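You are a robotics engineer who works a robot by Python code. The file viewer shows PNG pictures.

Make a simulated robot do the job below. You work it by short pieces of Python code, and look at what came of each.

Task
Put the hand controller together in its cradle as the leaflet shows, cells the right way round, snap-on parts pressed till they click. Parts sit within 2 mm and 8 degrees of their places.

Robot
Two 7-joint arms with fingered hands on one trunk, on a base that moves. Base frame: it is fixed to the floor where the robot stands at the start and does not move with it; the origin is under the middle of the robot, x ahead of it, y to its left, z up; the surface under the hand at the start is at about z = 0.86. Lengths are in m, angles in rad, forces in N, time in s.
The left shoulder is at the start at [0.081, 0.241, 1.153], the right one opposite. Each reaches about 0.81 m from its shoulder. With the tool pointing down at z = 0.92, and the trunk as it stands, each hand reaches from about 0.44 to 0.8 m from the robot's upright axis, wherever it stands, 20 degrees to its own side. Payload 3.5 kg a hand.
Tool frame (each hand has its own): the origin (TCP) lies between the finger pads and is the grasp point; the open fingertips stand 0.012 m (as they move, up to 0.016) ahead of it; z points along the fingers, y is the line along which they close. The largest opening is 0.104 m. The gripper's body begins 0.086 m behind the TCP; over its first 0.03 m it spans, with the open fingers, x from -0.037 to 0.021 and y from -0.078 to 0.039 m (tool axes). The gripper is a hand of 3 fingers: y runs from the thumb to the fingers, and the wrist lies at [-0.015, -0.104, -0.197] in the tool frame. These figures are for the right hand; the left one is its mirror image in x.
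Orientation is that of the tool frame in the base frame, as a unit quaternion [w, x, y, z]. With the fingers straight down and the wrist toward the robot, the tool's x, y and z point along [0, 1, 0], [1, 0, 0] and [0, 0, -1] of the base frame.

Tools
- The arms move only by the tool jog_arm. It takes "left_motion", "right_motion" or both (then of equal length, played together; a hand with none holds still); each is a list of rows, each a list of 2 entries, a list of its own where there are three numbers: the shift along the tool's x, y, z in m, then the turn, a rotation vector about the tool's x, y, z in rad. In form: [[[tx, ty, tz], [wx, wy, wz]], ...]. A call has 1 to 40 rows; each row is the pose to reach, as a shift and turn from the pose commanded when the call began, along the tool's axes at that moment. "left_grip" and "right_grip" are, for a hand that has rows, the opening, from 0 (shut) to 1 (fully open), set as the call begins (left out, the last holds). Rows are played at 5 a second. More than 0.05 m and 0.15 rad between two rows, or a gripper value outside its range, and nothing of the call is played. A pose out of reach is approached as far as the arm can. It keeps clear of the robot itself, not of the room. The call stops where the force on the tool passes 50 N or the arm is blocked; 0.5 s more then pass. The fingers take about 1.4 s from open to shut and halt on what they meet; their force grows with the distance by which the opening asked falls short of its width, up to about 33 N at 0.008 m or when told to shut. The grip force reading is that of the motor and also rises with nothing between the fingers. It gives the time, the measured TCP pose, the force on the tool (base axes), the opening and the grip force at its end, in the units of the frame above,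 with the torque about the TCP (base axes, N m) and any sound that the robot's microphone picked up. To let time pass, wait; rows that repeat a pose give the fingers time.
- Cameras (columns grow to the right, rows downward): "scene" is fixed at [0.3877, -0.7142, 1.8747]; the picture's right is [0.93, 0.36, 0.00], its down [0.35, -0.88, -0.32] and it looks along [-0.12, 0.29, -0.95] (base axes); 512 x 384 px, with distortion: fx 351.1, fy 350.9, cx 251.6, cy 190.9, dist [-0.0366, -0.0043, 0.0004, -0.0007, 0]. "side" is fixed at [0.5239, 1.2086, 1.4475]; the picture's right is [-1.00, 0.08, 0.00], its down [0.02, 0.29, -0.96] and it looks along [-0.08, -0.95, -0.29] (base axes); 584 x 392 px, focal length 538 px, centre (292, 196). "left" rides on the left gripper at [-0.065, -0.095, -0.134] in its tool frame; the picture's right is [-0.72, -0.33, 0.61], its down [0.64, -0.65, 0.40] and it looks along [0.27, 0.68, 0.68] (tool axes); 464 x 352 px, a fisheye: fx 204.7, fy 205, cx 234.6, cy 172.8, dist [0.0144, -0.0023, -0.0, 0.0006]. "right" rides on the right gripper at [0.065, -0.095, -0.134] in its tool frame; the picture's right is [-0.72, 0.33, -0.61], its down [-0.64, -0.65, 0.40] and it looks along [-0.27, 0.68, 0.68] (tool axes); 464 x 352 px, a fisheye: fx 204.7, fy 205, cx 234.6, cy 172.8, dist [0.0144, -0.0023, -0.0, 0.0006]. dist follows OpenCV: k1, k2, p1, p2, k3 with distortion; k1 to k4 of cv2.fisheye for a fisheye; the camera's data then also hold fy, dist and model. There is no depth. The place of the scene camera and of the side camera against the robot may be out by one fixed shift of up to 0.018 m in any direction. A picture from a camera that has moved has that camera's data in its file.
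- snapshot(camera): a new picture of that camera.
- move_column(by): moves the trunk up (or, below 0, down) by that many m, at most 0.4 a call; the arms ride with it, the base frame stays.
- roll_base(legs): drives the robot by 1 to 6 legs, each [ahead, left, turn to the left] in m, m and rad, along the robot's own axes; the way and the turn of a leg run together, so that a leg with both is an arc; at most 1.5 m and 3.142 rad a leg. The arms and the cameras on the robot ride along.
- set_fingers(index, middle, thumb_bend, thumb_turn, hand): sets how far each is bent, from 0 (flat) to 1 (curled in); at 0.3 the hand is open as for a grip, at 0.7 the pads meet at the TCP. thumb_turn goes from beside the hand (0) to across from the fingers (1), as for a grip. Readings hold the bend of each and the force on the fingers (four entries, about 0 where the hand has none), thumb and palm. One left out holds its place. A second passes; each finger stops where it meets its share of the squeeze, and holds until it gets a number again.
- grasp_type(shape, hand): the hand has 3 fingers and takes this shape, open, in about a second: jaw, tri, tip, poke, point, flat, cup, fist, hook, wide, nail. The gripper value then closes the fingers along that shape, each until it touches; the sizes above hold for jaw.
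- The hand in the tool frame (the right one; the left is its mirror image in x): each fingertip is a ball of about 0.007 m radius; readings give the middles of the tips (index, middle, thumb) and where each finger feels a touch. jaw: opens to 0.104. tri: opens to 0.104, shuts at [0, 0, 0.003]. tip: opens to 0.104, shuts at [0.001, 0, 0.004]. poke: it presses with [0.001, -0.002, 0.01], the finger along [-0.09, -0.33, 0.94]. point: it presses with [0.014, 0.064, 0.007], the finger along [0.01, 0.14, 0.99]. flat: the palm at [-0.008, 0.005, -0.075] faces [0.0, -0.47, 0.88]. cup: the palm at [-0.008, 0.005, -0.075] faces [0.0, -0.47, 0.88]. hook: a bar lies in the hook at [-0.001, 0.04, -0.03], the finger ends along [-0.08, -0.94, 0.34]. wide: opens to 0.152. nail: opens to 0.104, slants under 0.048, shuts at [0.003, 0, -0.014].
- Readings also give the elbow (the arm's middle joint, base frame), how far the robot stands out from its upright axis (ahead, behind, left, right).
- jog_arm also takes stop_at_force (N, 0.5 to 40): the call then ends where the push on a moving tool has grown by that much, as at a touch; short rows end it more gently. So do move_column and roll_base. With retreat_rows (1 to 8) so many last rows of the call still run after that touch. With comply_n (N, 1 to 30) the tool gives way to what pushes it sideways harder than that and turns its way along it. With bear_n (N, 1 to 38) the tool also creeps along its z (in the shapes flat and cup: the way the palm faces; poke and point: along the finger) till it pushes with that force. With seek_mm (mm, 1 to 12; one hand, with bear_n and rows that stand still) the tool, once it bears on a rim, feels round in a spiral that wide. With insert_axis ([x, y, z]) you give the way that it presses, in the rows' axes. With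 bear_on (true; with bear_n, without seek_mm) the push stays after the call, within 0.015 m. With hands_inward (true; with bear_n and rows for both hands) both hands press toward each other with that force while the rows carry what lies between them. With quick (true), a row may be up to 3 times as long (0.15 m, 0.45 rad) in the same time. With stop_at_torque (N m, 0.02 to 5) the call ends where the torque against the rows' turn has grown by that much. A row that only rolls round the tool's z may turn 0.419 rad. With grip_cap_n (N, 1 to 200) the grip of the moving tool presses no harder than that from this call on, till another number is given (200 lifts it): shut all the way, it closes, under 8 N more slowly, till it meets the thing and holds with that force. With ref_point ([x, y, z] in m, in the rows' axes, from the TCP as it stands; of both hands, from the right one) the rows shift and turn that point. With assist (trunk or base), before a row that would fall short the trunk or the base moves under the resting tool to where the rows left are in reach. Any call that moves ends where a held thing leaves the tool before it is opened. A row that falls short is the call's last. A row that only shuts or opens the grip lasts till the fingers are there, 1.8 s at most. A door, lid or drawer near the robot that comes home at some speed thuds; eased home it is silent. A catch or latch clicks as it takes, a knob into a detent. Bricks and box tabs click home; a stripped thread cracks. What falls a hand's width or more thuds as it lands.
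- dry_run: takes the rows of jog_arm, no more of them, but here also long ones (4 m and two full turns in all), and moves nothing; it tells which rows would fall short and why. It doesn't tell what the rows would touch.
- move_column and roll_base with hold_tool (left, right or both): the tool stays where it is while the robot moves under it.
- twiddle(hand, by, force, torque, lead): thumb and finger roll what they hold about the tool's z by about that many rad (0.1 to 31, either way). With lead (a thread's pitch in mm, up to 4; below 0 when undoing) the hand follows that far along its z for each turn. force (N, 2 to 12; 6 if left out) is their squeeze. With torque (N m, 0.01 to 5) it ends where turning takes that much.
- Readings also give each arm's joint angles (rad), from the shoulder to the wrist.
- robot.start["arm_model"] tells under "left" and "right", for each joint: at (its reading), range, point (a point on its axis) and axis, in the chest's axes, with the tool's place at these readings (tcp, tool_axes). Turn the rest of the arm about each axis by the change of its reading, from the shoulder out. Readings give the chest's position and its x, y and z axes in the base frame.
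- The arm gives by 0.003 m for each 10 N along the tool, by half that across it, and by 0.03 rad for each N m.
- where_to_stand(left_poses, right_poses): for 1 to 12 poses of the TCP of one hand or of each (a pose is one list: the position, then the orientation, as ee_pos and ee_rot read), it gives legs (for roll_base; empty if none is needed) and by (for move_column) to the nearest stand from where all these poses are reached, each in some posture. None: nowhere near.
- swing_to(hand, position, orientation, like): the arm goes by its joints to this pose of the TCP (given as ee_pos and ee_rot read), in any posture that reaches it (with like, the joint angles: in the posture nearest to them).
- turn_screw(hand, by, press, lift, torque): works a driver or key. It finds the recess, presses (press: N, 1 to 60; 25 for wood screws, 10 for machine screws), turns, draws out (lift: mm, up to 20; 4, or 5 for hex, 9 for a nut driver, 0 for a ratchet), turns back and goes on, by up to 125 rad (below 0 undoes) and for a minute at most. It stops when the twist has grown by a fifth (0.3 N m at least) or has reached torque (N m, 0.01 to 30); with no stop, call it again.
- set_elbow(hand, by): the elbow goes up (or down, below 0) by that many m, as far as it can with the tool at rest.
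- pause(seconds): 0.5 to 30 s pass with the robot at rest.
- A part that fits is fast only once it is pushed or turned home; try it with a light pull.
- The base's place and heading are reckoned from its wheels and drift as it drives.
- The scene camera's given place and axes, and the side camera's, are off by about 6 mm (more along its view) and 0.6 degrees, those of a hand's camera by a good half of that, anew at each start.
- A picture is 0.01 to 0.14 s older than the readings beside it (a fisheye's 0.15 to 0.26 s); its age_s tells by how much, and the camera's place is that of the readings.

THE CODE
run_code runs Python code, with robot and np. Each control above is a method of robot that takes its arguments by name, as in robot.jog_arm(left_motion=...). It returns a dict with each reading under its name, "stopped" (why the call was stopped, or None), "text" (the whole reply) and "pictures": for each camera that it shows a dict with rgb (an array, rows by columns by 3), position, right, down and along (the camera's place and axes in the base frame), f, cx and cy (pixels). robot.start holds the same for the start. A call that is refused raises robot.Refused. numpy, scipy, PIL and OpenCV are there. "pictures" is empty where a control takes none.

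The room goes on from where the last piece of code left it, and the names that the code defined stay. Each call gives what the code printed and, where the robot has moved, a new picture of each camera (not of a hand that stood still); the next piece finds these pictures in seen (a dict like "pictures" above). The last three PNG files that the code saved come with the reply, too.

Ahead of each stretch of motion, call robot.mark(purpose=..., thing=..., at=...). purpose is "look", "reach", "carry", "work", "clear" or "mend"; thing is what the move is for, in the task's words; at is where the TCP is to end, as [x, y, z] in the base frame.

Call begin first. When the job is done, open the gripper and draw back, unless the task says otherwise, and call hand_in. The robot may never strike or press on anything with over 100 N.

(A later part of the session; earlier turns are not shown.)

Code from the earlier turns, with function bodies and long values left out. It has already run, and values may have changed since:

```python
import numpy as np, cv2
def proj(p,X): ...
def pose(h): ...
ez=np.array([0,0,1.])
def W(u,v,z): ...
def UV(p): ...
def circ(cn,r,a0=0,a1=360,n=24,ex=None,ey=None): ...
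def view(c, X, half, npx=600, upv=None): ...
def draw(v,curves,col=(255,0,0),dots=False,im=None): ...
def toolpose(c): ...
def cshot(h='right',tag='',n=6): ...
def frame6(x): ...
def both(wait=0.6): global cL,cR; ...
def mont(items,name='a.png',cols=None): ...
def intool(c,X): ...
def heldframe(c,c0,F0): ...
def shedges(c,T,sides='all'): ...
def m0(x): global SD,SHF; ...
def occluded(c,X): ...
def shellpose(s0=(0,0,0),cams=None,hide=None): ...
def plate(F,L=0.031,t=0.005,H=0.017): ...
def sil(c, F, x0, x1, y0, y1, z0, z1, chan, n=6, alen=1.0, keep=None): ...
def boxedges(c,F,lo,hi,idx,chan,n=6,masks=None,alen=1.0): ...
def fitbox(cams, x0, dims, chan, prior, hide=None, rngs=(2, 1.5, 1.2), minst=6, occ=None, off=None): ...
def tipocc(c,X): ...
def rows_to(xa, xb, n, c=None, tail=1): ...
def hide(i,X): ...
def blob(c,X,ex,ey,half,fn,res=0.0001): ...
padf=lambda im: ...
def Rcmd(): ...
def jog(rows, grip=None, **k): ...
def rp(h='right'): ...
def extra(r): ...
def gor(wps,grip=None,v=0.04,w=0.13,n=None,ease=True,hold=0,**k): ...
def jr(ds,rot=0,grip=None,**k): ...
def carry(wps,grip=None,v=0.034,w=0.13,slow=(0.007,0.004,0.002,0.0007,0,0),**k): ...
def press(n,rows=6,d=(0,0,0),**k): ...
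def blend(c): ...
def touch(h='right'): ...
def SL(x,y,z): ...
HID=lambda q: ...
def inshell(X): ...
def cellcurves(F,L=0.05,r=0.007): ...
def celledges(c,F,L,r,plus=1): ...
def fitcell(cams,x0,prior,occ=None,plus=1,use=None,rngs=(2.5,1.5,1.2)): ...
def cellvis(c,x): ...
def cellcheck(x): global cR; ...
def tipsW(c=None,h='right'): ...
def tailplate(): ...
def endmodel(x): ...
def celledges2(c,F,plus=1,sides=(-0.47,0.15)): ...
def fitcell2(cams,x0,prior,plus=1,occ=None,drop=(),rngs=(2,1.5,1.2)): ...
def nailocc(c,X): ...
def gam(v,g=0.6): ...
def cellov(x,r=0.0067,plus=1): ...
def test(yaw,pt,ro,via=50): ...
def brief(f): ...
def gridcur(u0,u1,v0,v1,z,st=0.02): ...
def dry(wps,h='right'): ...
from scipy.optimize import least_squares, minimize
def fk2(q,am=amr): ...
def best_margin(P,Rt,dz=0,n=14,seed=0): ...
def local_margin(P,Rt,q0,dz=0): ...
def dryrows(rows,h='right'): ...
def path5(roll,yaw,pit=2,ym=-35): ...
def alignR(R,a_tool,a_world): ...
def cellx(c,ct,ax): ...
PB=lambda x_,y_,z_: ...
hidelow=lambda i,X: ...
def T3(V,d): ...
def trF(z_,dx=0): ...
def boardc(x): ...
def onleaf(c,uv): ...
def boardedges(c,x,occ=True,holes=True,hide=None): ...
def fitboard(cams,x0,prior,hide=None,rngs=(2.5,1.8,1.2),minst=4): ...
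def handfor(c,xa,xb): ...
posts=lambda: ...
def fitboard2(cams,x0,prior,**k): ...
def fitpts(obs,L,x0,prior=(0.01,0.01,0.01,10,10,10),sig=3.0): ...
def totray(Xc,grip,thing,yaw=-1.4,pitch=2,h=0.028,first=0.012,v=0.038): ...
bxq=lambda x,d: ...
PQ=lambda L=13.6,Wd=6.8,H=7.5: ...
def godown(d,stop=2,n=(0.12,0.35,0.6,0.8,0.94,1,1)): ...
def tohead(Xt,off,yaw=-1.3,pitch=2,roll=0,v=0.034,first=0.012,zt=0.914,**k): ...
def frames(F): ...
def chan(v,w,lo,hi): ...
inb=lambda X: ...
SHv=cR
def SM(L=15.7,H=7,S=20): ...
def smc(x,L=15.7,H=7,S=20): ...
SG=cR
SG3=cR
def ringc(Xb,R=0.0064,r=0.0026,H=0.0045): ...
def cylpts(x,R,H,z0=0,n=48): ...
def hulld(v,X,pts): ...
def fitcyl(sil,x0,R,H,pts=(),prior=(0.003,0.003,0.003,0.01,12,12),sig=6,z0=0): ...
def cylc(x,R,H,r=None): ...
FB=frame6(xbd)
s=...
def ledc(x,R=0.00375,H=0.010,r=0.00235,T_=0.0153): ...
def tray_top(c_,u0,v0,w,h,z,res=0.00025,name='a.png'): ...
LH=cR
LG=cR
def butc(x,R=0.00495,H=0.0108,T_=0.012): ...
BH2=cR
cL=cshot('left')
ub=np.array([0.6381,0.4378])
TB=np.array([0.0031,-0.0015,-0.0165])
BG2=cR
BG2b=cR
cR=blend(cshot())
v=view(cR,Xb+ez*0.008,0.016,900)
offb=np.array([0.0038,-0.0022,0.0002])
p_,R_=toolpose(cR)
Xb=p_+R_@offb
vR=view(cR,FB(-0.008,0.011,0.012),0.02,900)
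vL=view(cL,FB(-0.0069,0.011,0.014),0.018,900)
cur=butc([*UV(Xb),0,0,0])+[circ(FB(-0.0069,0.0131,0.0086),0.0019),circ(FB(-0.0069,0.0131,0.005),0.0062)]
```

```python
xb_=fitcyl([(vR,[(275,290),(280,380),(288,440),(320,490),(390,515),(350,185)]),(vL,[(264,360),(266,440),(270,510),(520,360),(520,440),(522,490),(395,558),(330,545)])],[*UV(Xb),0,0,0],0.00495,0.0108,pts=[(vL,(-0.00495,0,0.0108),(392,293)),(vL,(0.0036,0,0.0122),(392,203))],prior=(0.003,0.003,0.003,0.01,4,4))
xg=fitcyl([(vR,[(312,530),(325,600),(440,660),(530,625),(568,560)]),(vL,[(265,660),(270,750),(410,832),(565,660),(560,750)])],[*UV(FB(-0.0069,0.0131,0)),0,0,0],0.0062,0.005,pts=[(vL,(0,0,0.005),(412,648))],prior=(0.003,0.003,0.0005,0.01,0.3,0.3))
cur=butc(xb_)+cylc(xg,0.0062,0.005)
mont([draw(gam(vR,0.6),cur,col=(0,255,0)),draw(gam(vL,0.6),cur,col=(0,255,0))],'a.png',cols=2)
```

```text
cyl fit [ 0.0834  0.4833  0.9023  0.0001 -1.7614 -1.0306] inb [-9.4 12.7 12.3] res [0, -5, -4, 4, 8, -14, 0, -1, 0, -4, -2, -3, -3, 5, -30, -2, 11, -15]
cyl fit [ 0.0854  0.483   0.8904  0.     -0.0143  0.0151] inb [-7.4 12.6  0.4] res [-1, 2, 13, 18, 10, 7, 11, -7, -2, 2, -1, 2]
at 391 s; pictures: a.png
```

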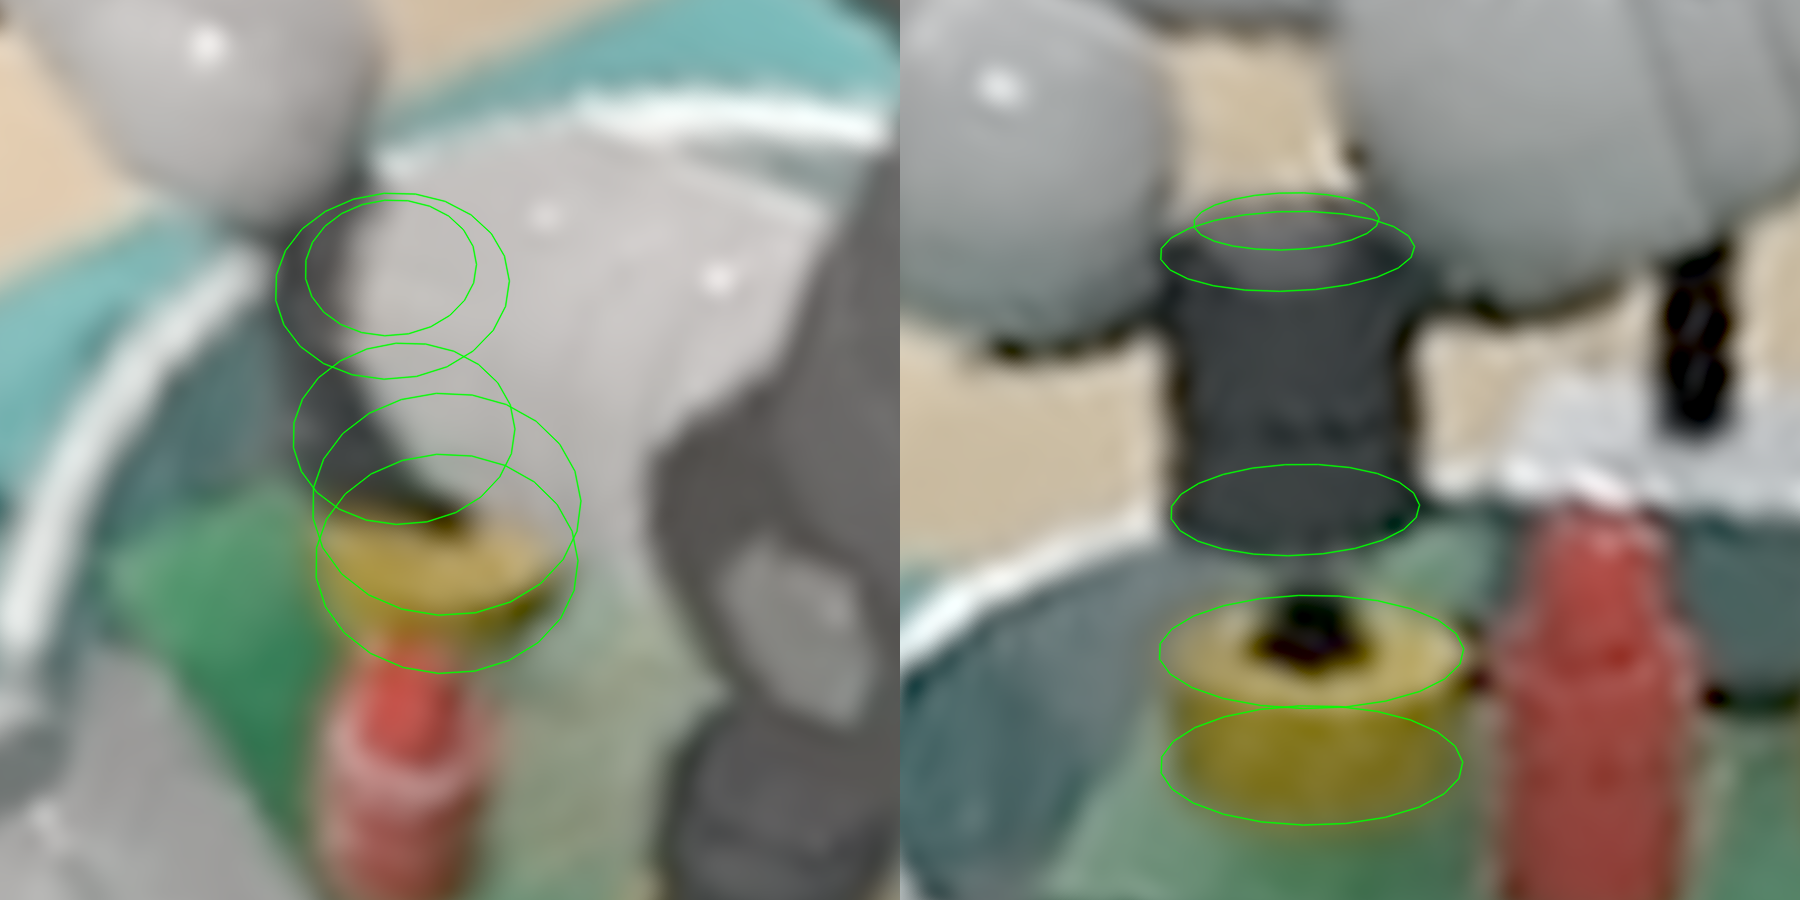

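```python
BC0=cR; xb0=xb_.copy()
r=jr([(0.0012,-0.0001,-0.0008),(0.0019,-0.0002,-0.002),(0.0019,-0.0002,-0.0023),(0.0019,-0.0002,-0.0023)],stop_at_force=1.5)
both(0)
xb_=heldframe(cR,BC0,frame6(xb0)); print(inb(W(*xb_[:3])))
vR=view(cR,FB(-0.008,0.011,0.011),0.018,900); vL=view(cL,FB(-0.0069,0.011,0.012),0.016,900)
cur=butc(xb_)+cylc(xg,0.0062,0.005)
mont([gam(vR,0.6),gam(vL,0.6),draw(gam(vR,0.6),cur,col=(0,255,0)),draw(gam(vL,0.6),cur,col=(0,255,0))],'a.png',cols=2)
```

```text
t 392.4 uvz [0.0884 0.4846 0.9011] ang [ 5.9  0.6 -4.8] F [-0.2  0.   0.6] open 0.0051 ff 3.9 0.0 3.8 
reg n 34 rms px 0.22 d [-0.   0.3  0.9  0.  -1.1  1.2] tcp [0.0891 0.4861 0.8995]
   reg ang [ 6.04  0.55 -4.88] cam [0.0888 0.4859 0.9004]
[-7.1007 13.2103  9.9332]
at 392 s; pictures: scene, side, a.png
```

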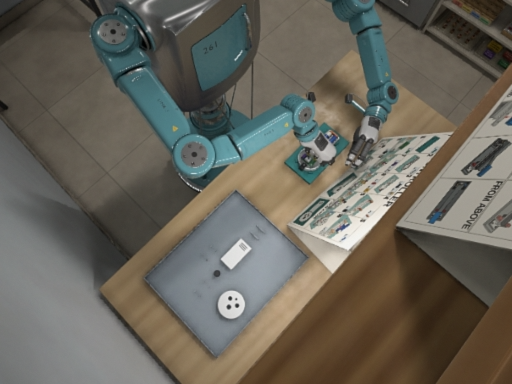

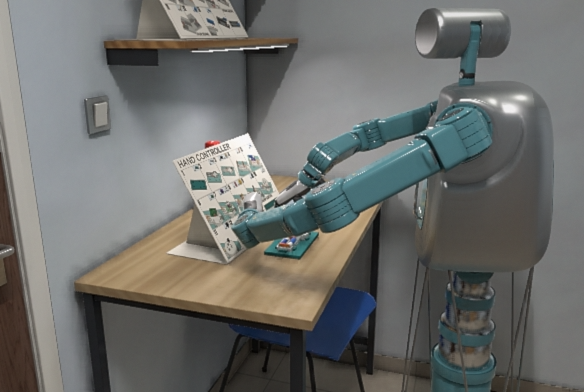

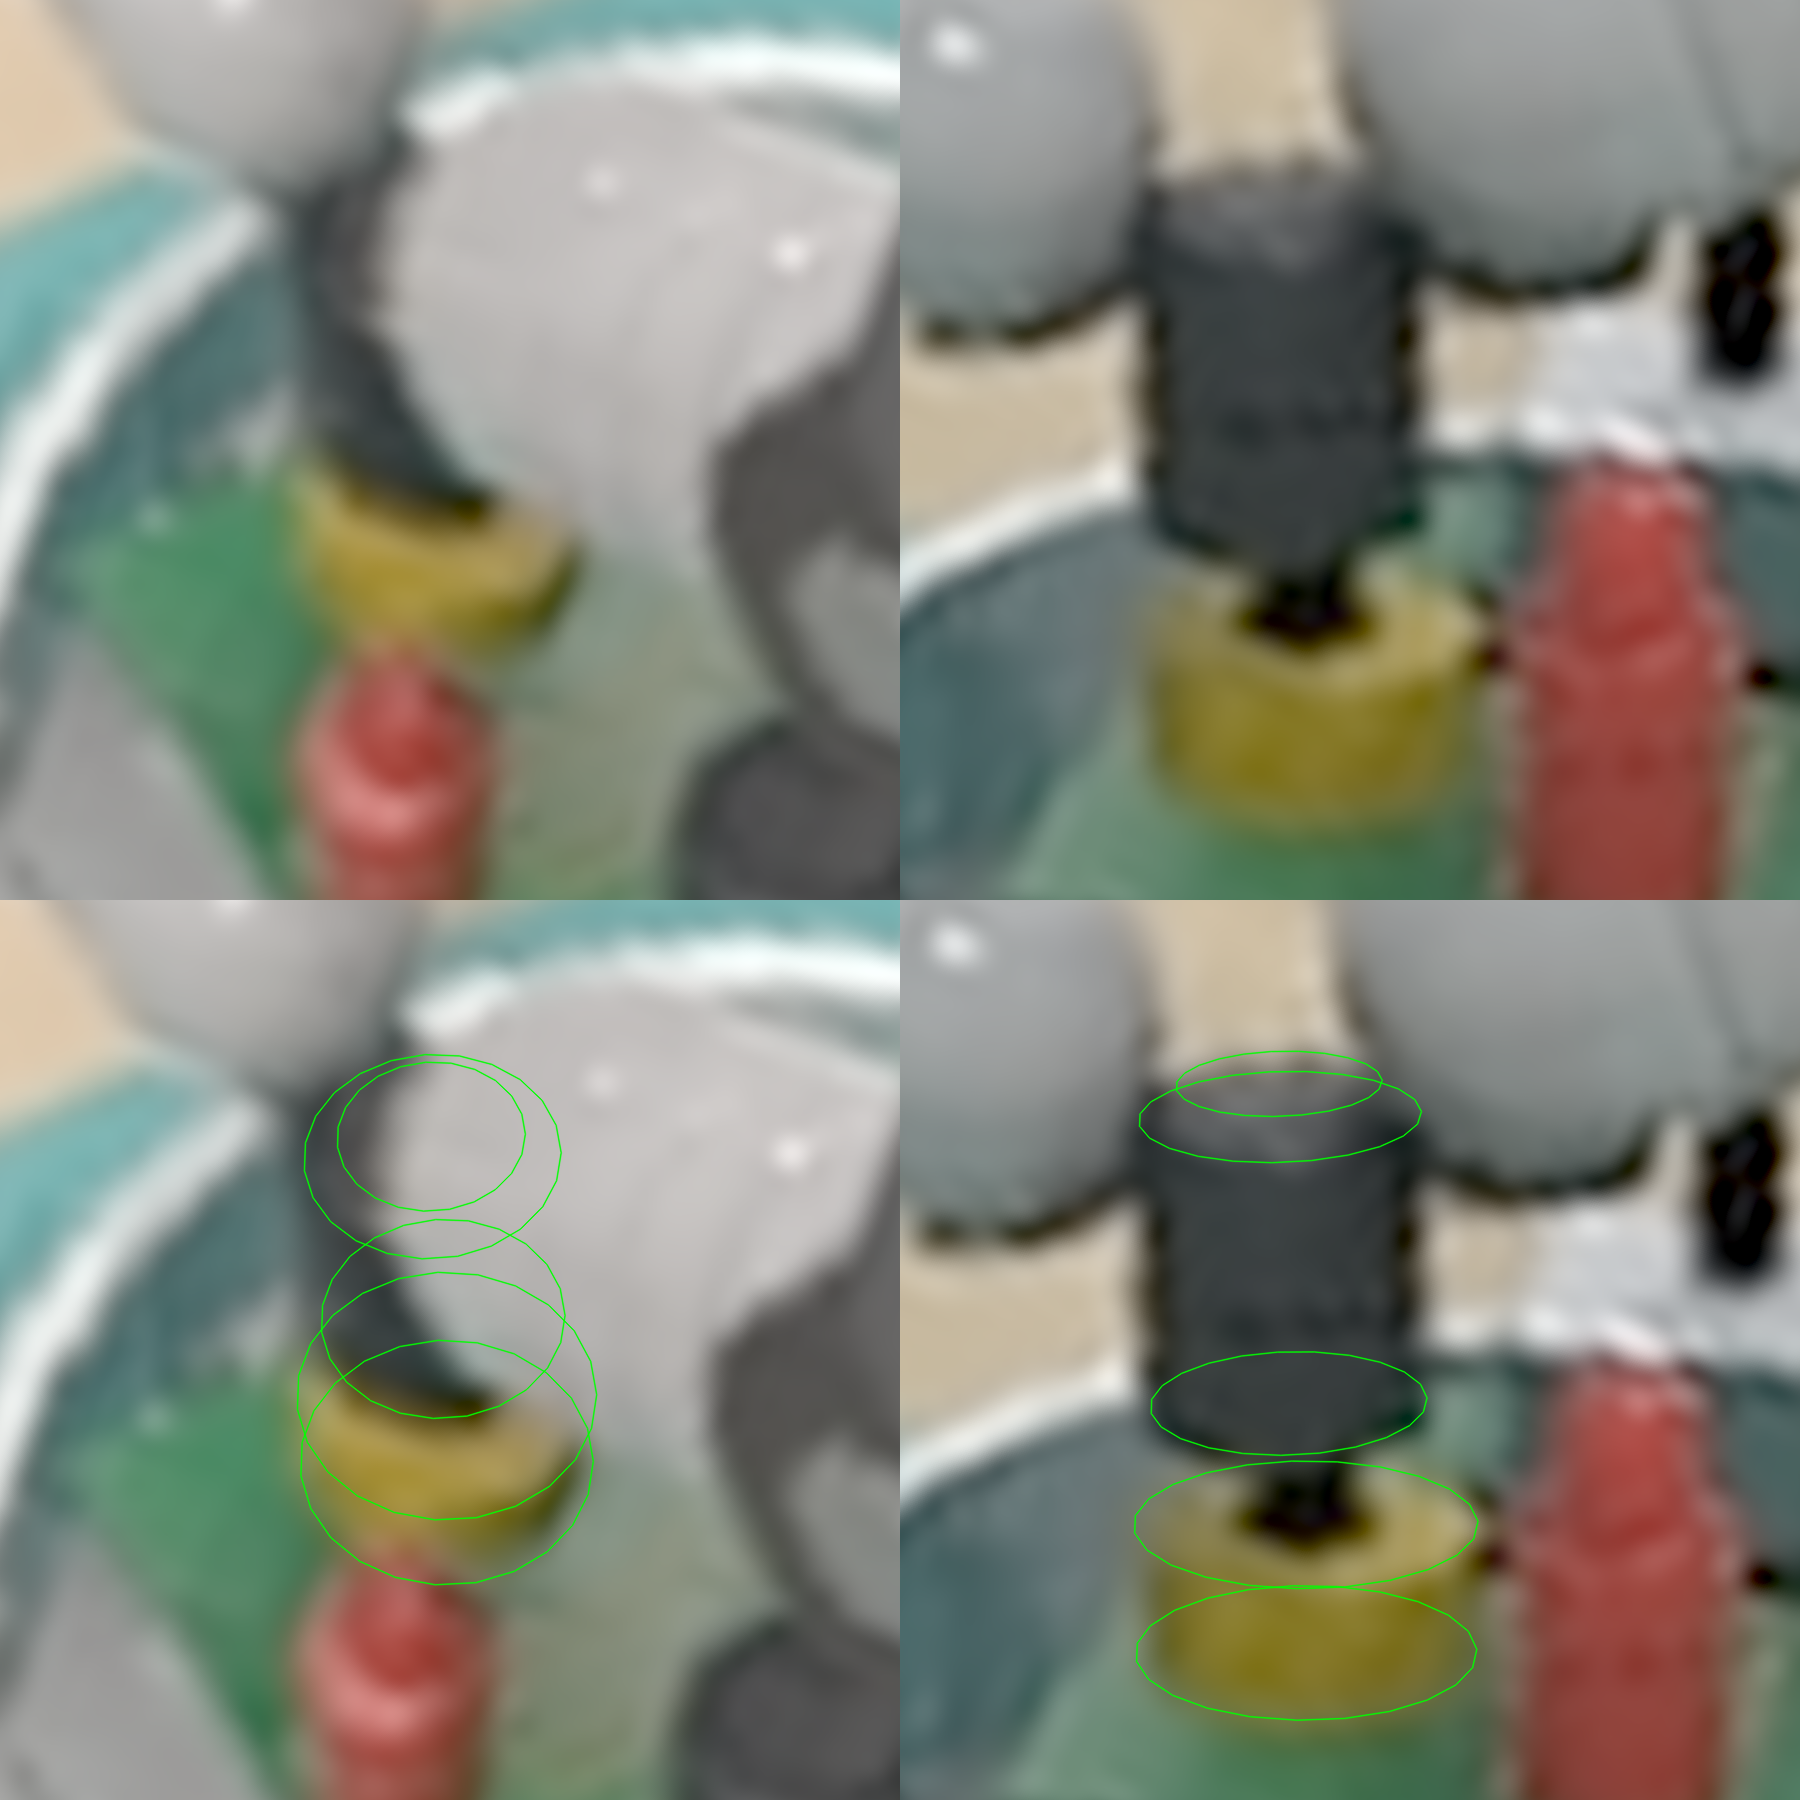

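```python
r=jr([(0,-0.0007,-0.0003),(-0.0001,-0.0008,-0.0014),(-0.0001,-0.0009,-0.0028),(-0.0001,-0.0009,-0.004),(-0.0001,-0.0009,-0.0046),(-0.0001,-0.0009,-0.0046)],stop_at_force=1.6)
touch(); both(0)
xb_=heldframe(cR,BC0,frame6(xb0)); print(inb(W(*xb_[:3])))
vR=view(cR,FB(-0.008,0.004,0.011),0.024,900); vL=view(cL,FB(-0.0069,0.002,0.013),0.024,900)
mont([gam(vR,0.6),gam(vL,0.6)],'a.png',cols=2)
```

```text
t 393.8 uvz [0.0884 0.4839 0.8963] ang [ 5.9  0.5 -4.7] F [0.6 1.2 1.5] open 0.0051 ff 4.4 0.0 3.5 
   touch [[0.0045, 0.0031, -0.0077], None, [0.0043, -0.0068, -0.0081]] tips [0.0045, 0.0071, -0.0141] [0.0022, -0.0134, -0.0143] 
reg n 35 rms px 0.19 d [-1.7 -0.2  0.1 -0.8  0.3 -0.8] tcp [0.0894 0.4851 0.8955]
   reg ang [ 6.08  0.54 -4.82] cam [0.0905 0.4858 0.8965]
[-6.7967 12.2498  5.903 ]
at 394 s; pictures: scene, right, side, a.png
```

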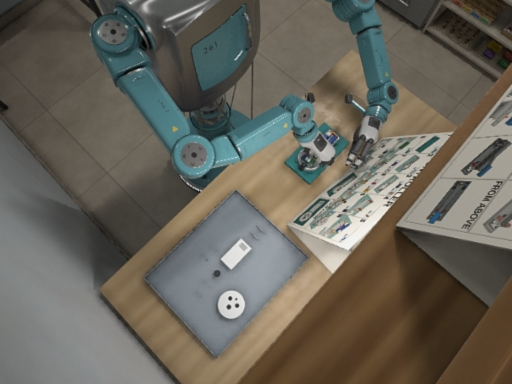

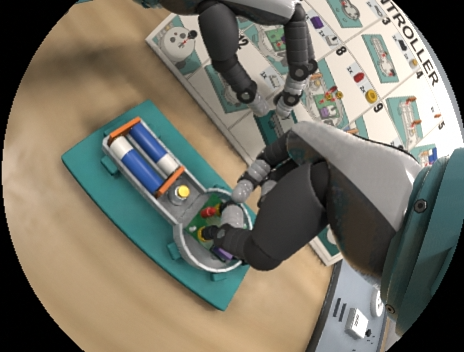

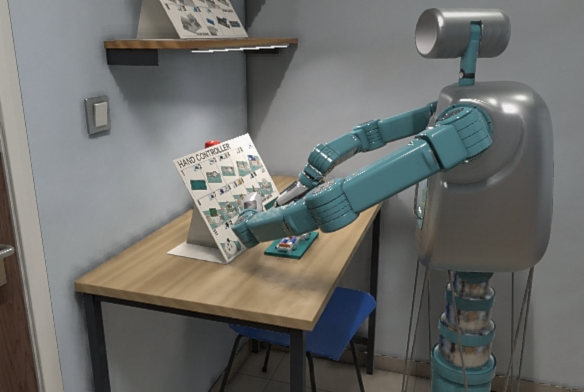

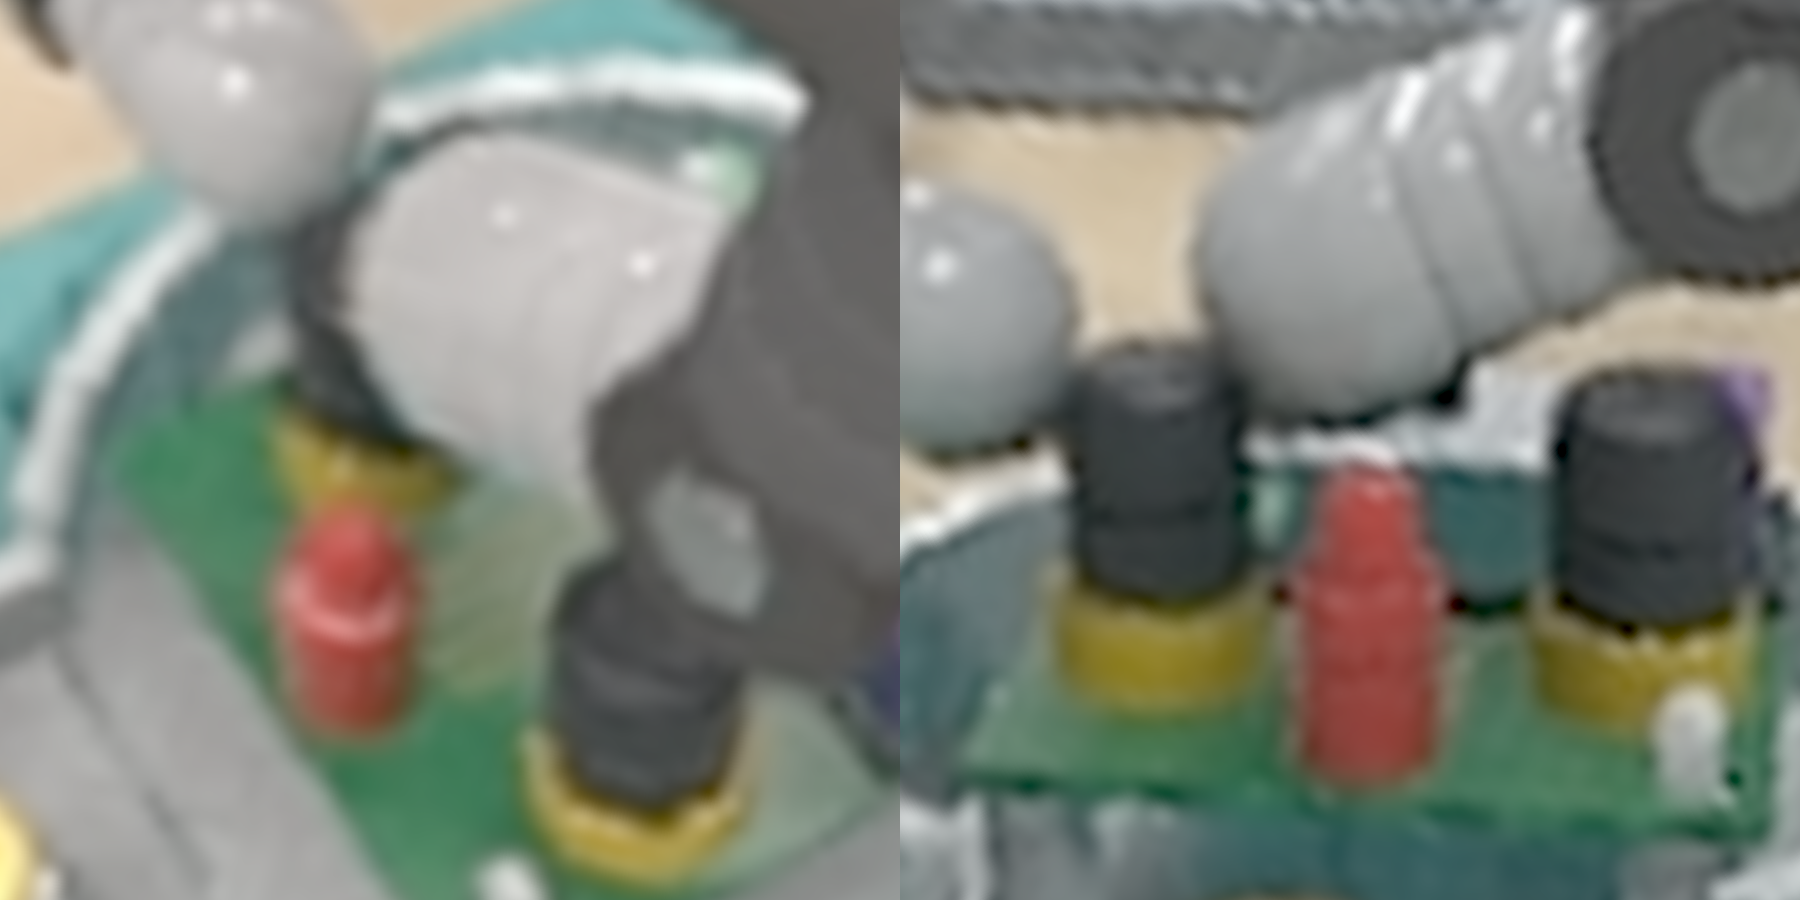

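```python
robot.mark(purpose='work',thing='black button',at=[float(a) for a in pose('right')[0]-ez*0.001])
r=press(7.5,rows=6)
touch(); both(0)
vR=view(cR,FB(-0.008,0.004,0.011),0.024,900); vL=view(cL,FB(-0.0069,0.002,0.013),0.024,900)
mont([gam(vR,0.6),gam(vL,0.6)],'a.png',cols=2)
TVs=dict(SG=SG,SG3=SG3,SHv=SHv,LH=LH,LG=LG,BH2=BH2,BG2=BG2)
vs=[view(c_,W(0.559,0.586,0.877),0.05,900) for c_ in (SG,SHv,LG,LH)]
mont([gam(a,1.3) for a in vs],'b.png',cols=2)
```

```text
t 395.4 uvz [0.0883 0.485  0.8919] ang [ 6.1  0.4 -4.8] F [ 1.1 -1.2  8.4] open 0.0058 ff 4.6 0.1 8.5 
   touch [[0.0044, 0.0024, -0.0096], None, [0.0028, -0.0068, -0.012]] tips [0.0039, 0.0068, -0.0133] [0.0032, -0.0121, -0.016] 
reg n 38 rms px 0.33 d [-0.3 -0.6  0.8 -0.4  0.4 -3. ] tcp [0.0893 0.4845 0.8931]
   reg ang [ 6.1   0.4  -4.71] cam [0.0896 0.4837 0.8936]
at 396 s; pictures: scene, side, a.png, b.png
```

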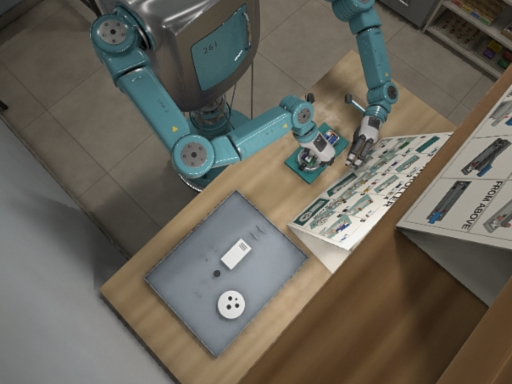

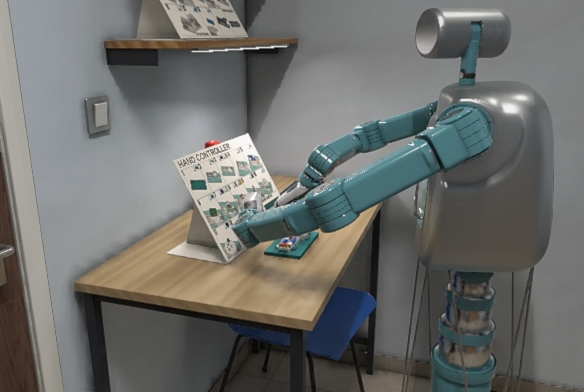

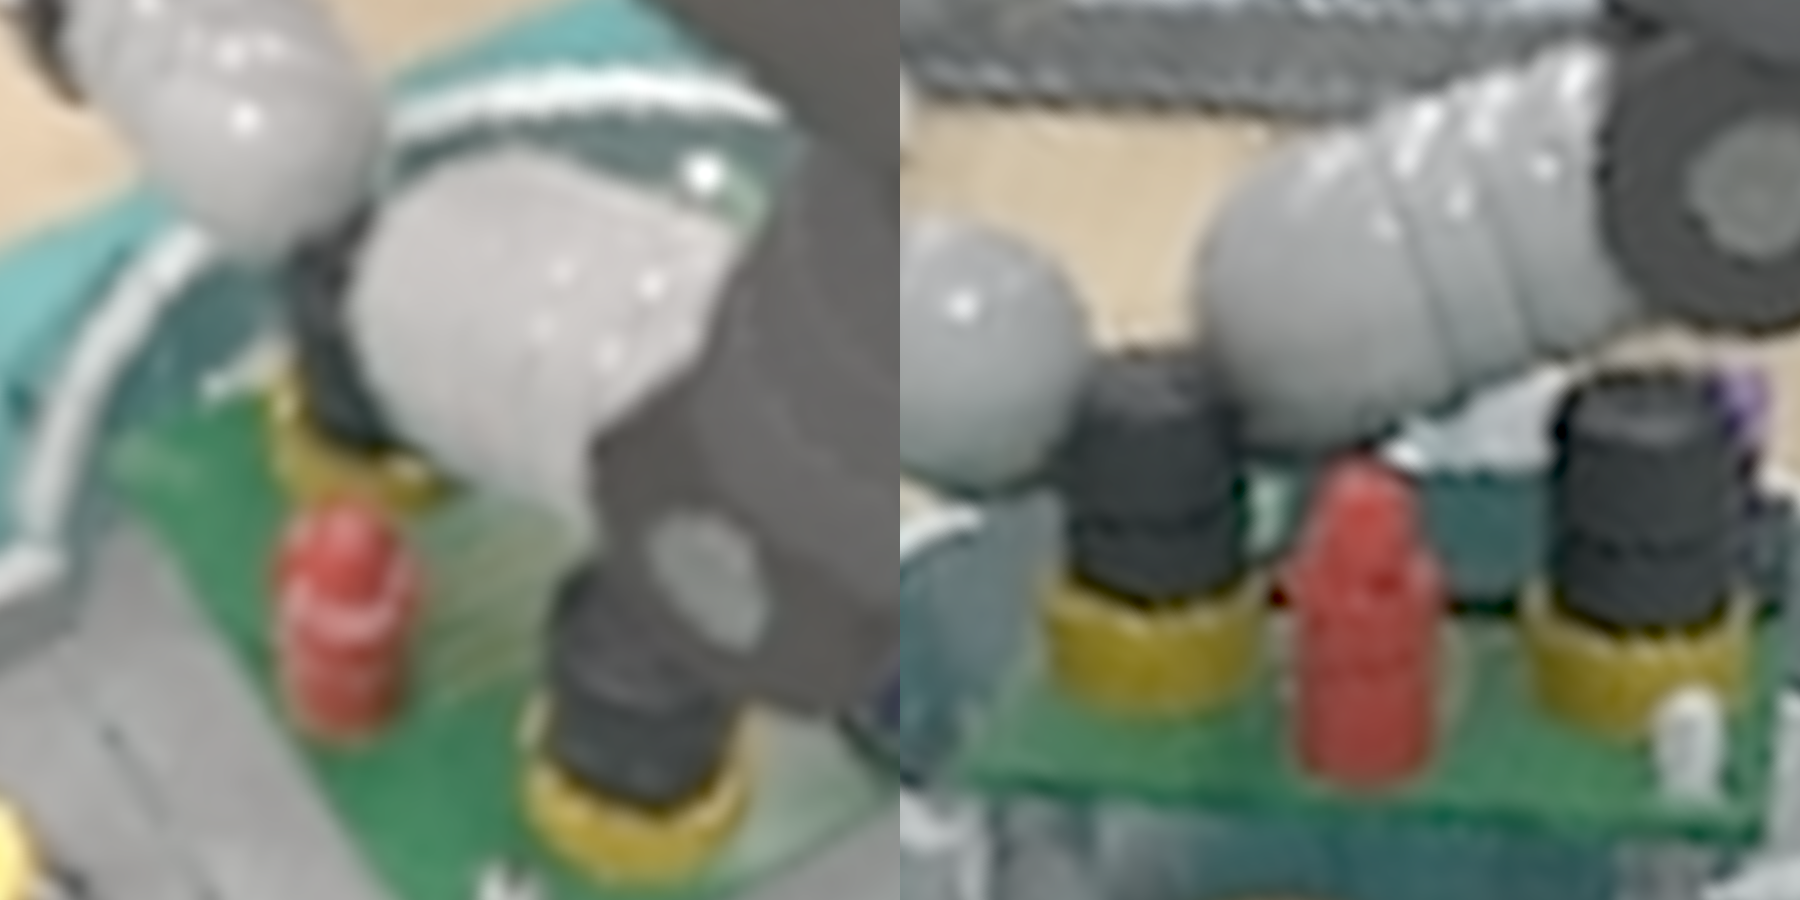

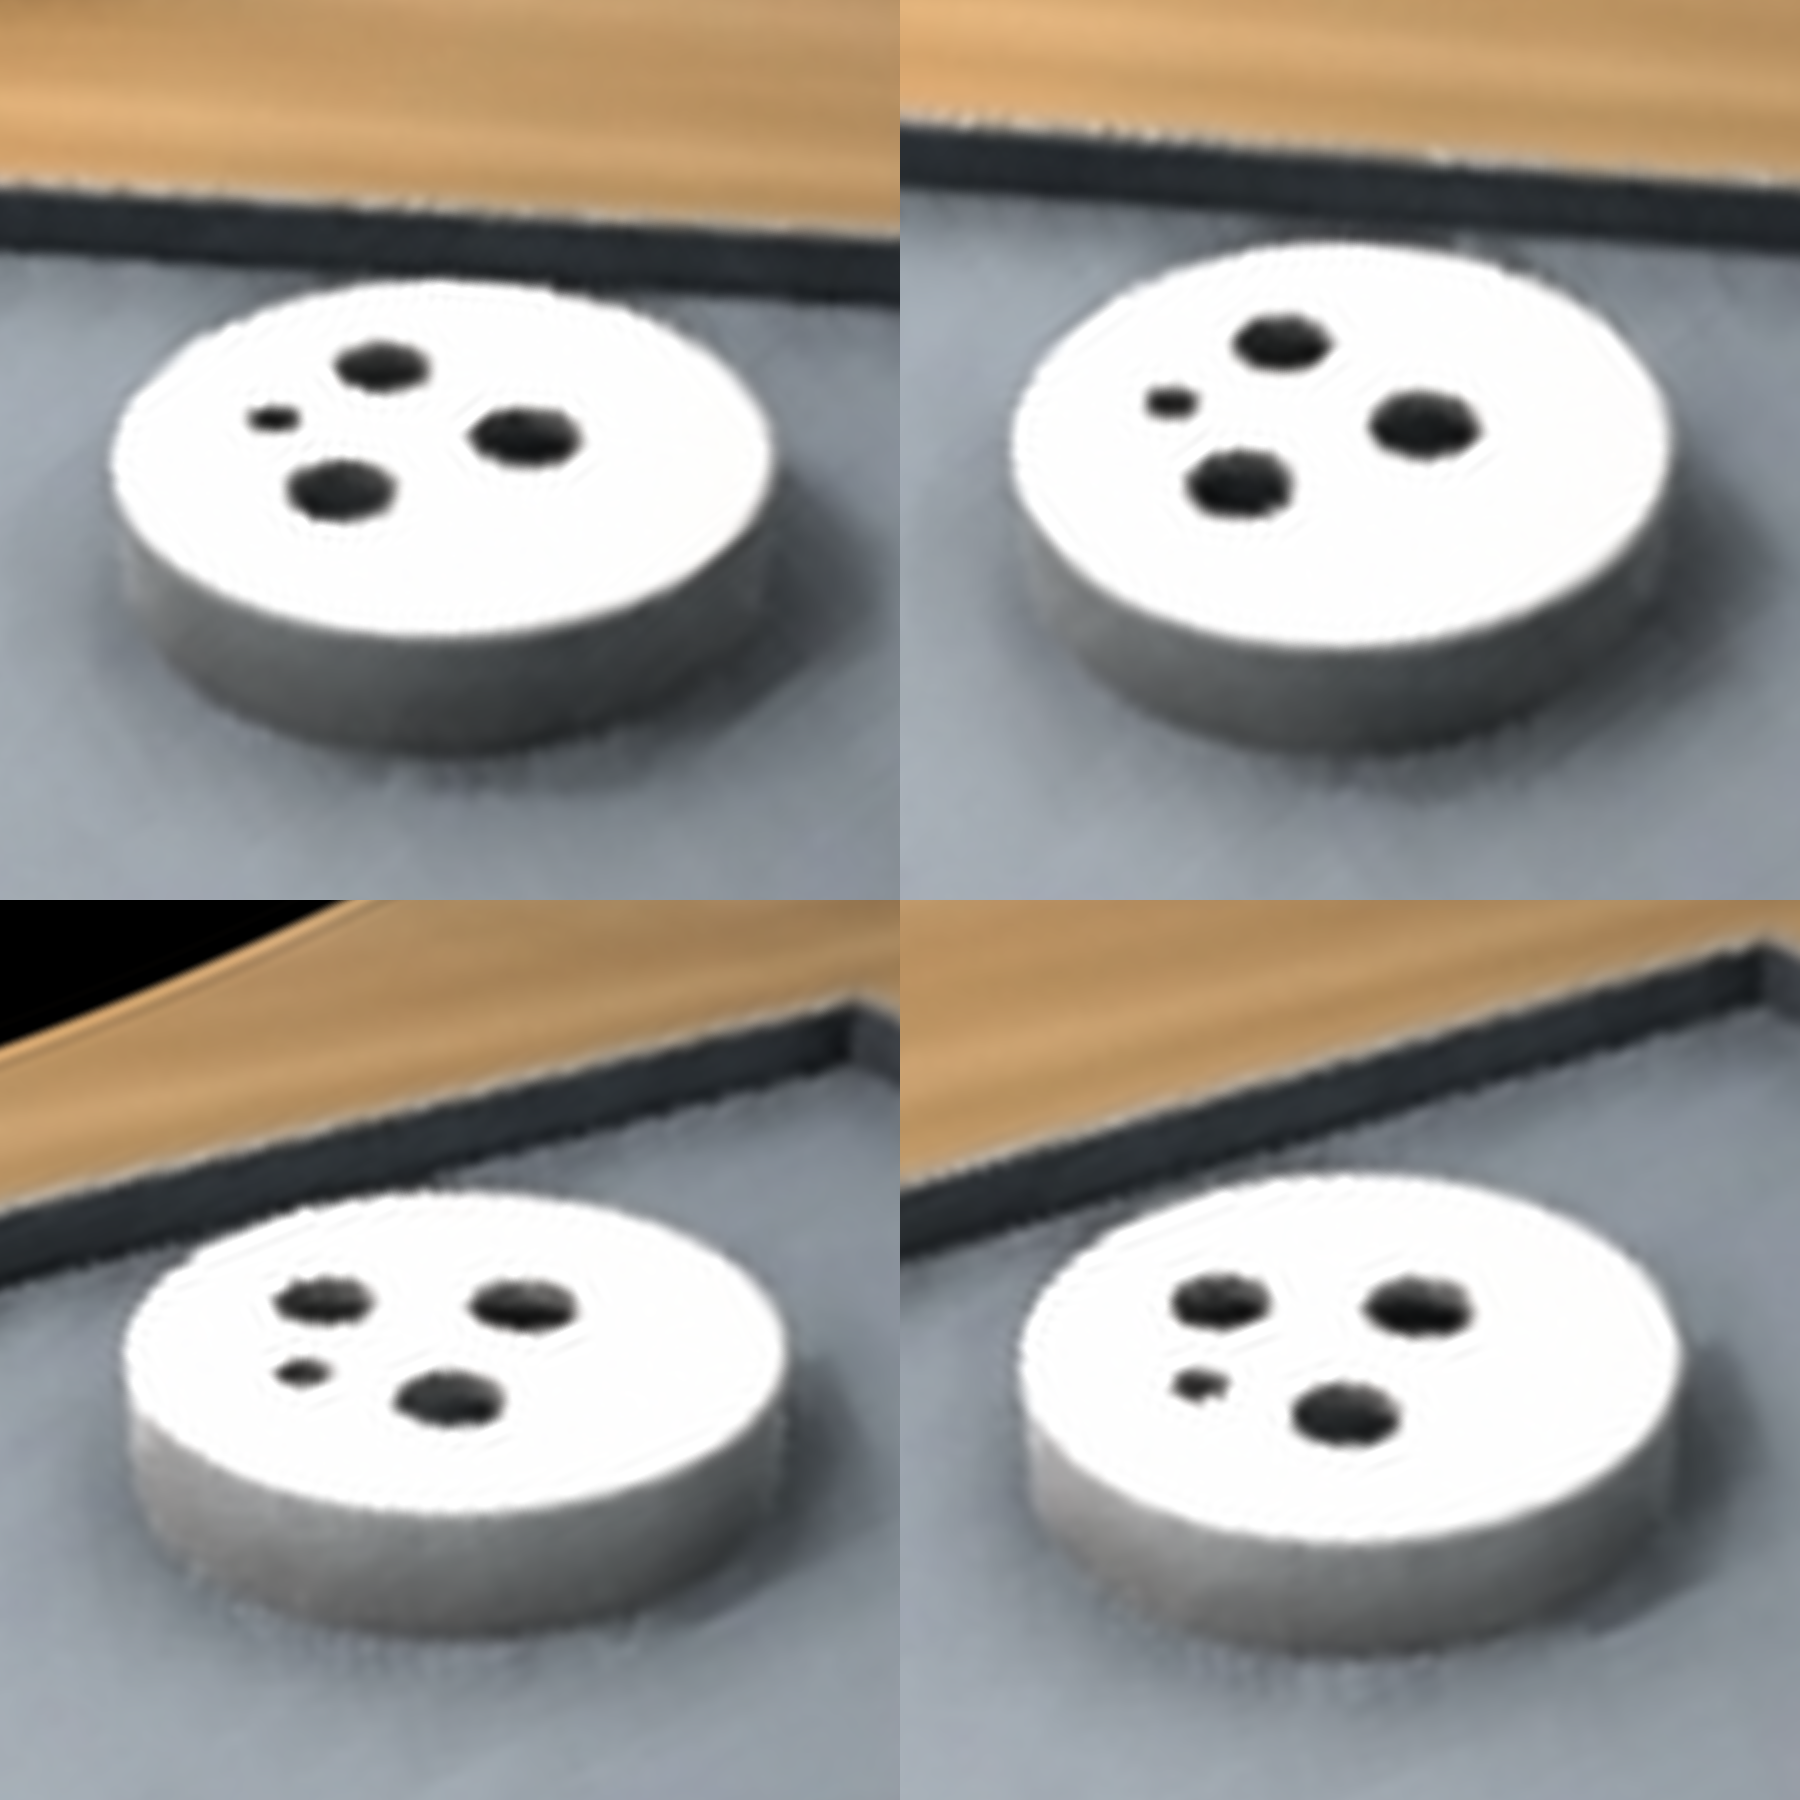

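```python
covobs=[dict(led=(273,418),bF=(382,367),bN=(342,490),st=(526,436),top=[(110,460),(440,280),(775,455),(440,637),(200,582),(680,582),(200,345),(680,335)],bot=[(440,757),(250,715),(620,722)]),
dict(led=(271,403),bF=(382,343),bN=(340,484),st=(525,425),top=[(110,440),(440,241),(772,440),(440,648),(200,588),(680,585),(200,308),(680,303)],bot=[(440,757),(250,712),(620,718)]),
dict(led=(302,472),bF=(323,402),bN=(449,499),st=(523,405),top=[(124,455),(450,290),(787,450),(450,615),(220,570),(690,562)],bot=[(450,738),(270,705),(640,700)]),
dict(led=(300,484),bF=(321,402),bN=(446,514),st=(518,407),top=[(119,460),(450,272),(783,455),(450,642),(220,592),(690,585)],bot=[(450,757),(270,722),(640,715)])]
def cdist(v,X,pts):
    h=proj(v,X).astype(np.float32); return [cv2.pointPolygonTest(h,(float(a),float(b)),True) for a,b in pts]
def f(s):
    R_,H_,xl_,xb_,yb_,xs_=s[:6]/1000; o=[]
    for i,(vv,ob) in enumerate(zip(vs,covobs)):
        F=frame6([0.559+s[6+3*i]/1000,0.586+s[7+3*i]/1000,0.8677,s[8+3*i],0,0])
        for k,l in dict(led=(xl_,0),bF=(xb_,yb_),bN=(xb_,-yb_),st=(xs_,0)).items(): o+=list(proj(vv,np.array([F(l[0],l[1],H_)]))[0]-ob[k])
        o+=cdist(vv,circ(F(0,0,H_),R_,n=120),ob['top']); o+=list(0.5*np.array(cdist(vv,circ(F(0,0,0),R_,n=120),ob['bot'])))
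    return np.array(o)
s0=np.r_[36,15,-17,-7,13,11,np.zeros(12)]
s=least_squares(f,s0,loss='soft_l1',f_scale=3,jac=lambda s:np.array([(f(s+e*0.05)-f(s-e*0.05))/0.1 for e in np.eye(len(s0))]).T)
print(s.x.round(2), np.sqrt((s.fun**2).mean()))
CV=s.x[:6]/1000
def covc(x,bottom=True):
    F=frame6(x); k=dict(ex=F.R[:,0],ey=F.R[:,1]); R_,H_,xl_,xb_,yb_,xs_=CV
    o=[circ(F(0,0,H_),R_,n=72,**k),circ(F(xl_,0,H_),0.003,**k),circ(F(xb_,yb_,H_),0.0058,**k),circ(F(xb_,-yb_,H_),0.0058,**k),circ(F(xs_,0,H_),0.0063,**k)]
    if bottom: o.append(circ(F(0,0,0),R_,n=72,**k))
    return o
mont([draw(gam(vv,1.3),covc([0.559+s.x[6+3*i]/1000,0.586+s.x[7+3*i]/1000,0.8677,s.x[8+3*i],0,0])) for i,vv in enumerate(vs)],'b.png',cols=2)
```

```text
Traceback (most recent call last):
  File "code265", line 15, in <module>
    s=least_squares(f,s0,loss='soft_l1',f_scale=3,jac=lambda s:np.array([(f(s+e*0.05)-f(s-e*0.05))/0.1 for e in np.eye(len(s0))]).T)
  File "code265", line 12, in f
    o+=cdist(vv,circ(F(0,0,H_),R_,n=120),ob['top']); o+=list(0.5*np.array(cdist(vv,circ(F(0,0,0),R_,n=120),ob['bot'])))
       ~~~~~^^^^^^^^^^^^^^^^^^^^^^^^^^^^^^^^^^^^^^^
  File "code265", line 6, in cdist
    h=proj(v,X).astype(np.float32); return [cv2.pointPolygonTest(h,(float(a),float(b)),True) for a,b in pts]
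                                            ~~~~~~~~~~~~~~~~~~~~^^^^^^^^^^^^^^^^^^^^^^^^^^^^
cv2.error: OpenCV(4.12.0) /io/opencv/modules/imgproc/src/geometry.cpp:105: error: (-215:Assertion failed) total >= 0 && (depth == CV_32S || depth == CV_32F) in function 'pointPolygonTest'
at 396 s; pictures: none, as the robot has not moved
```

```python
def cdist(v,X,pts):
    h=np.ascontiguousarray(proj(v,np.array(X)),dtype=np.float32).reshape(-1,1,2); return [cv2.pointPolygonTest(h,(float(a),float(b)),True) for a,b in pts]
print(type(circ(W(0,0,0),0.01)), np.array(circ(W(0,0,0),0.01)[0]).shape)
def ring_(F,R_,z,n=120):
    a=np.linspace(0,2*np.pi,n,endpoint=False); return F.O+(np.c_[R_*np.cos(a),R_*np.sin(a),np.full(n,z)])@F.R.T
def f(s):
    R_,H_,xl_,xb_,yb_,xs_=s[:6]/1000; o=[]
    for i,(vv,ob) in enumerate(zip(vs,covobs)):
        F=frame6([0.559+s[6+3*i]/1000,0.586+s[7+3*i]/1000,0.8677,s[8+3*i],0,0])
        for k,l in dict(led=(xl_,0),bF=(xb_,yb_),bN=(xb_,-yb_),st=(xs_,0)).items(): o+=list(proj(vv,np.array([F(l[0],l[1],H_)]))[0]-ob[k])
        o+=cdist(vv,ring_(F,R_,H_),ob['top']); o+=list(0.5*np.array(cdist(vv,ring_(F,R_,0),ob['bot'])))
    return np.array(o)
s0=np.r_[36,15,-17,-7,13,11,np.zeros(12)]
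s=least_squares(f,s0,loss='soft_l1',f_scale=3,jac=lambda s:np.array([(f(s+e*0.05)-f(s-e*0.05))/0.1 for e in np.eye(len(s0))]).T)
print(s.x.round(2), np.sqrt((s.fun**2).mean()))
CV=s.x[:6]/1000
def covc(x,bottom=True):
    F=frame6(x); k=dict(ex=F.R[:,0],ey=F.R[:,1]); R_,H_,xl_,xb_,yb_,xs_=CV
    o=[circ(F(0,0,H_),R_,n=72,**k),circ(F(xl_,0,H_),0.003,**k),circ(F(xb_,yb_,H_),0.0058,**k),circ(F(xb_,-yb_,H_),0.0058,**k),circ(F(xs_,0,H_),0.0063,**k)]
    if bottom: o.append(circ(F(0,0,0),R_,n=72,**k))
    return o
mont([draw(gam(vv,1.3),covc([0.559+s.x[6+3*i]/1000,0.586+s.x[7+3*i]/1000,0.8677,s.x[8+3*i],0,0])) for i,vv in enumerate(vs)],'b.png',cols=2)
```

```text
<class 'tuple'> (24, 3)
[ 35.83  14.45 -18.67  -8.71  12.8    9.12  -0.25  -4.65  -1.53  -0.79  -1.41  -1.84  -2.29  -4.01  -1.76  -2.54  -3.84  -1.4 ] 2.2075203919300153
at 396 s; pictures: b.png
```

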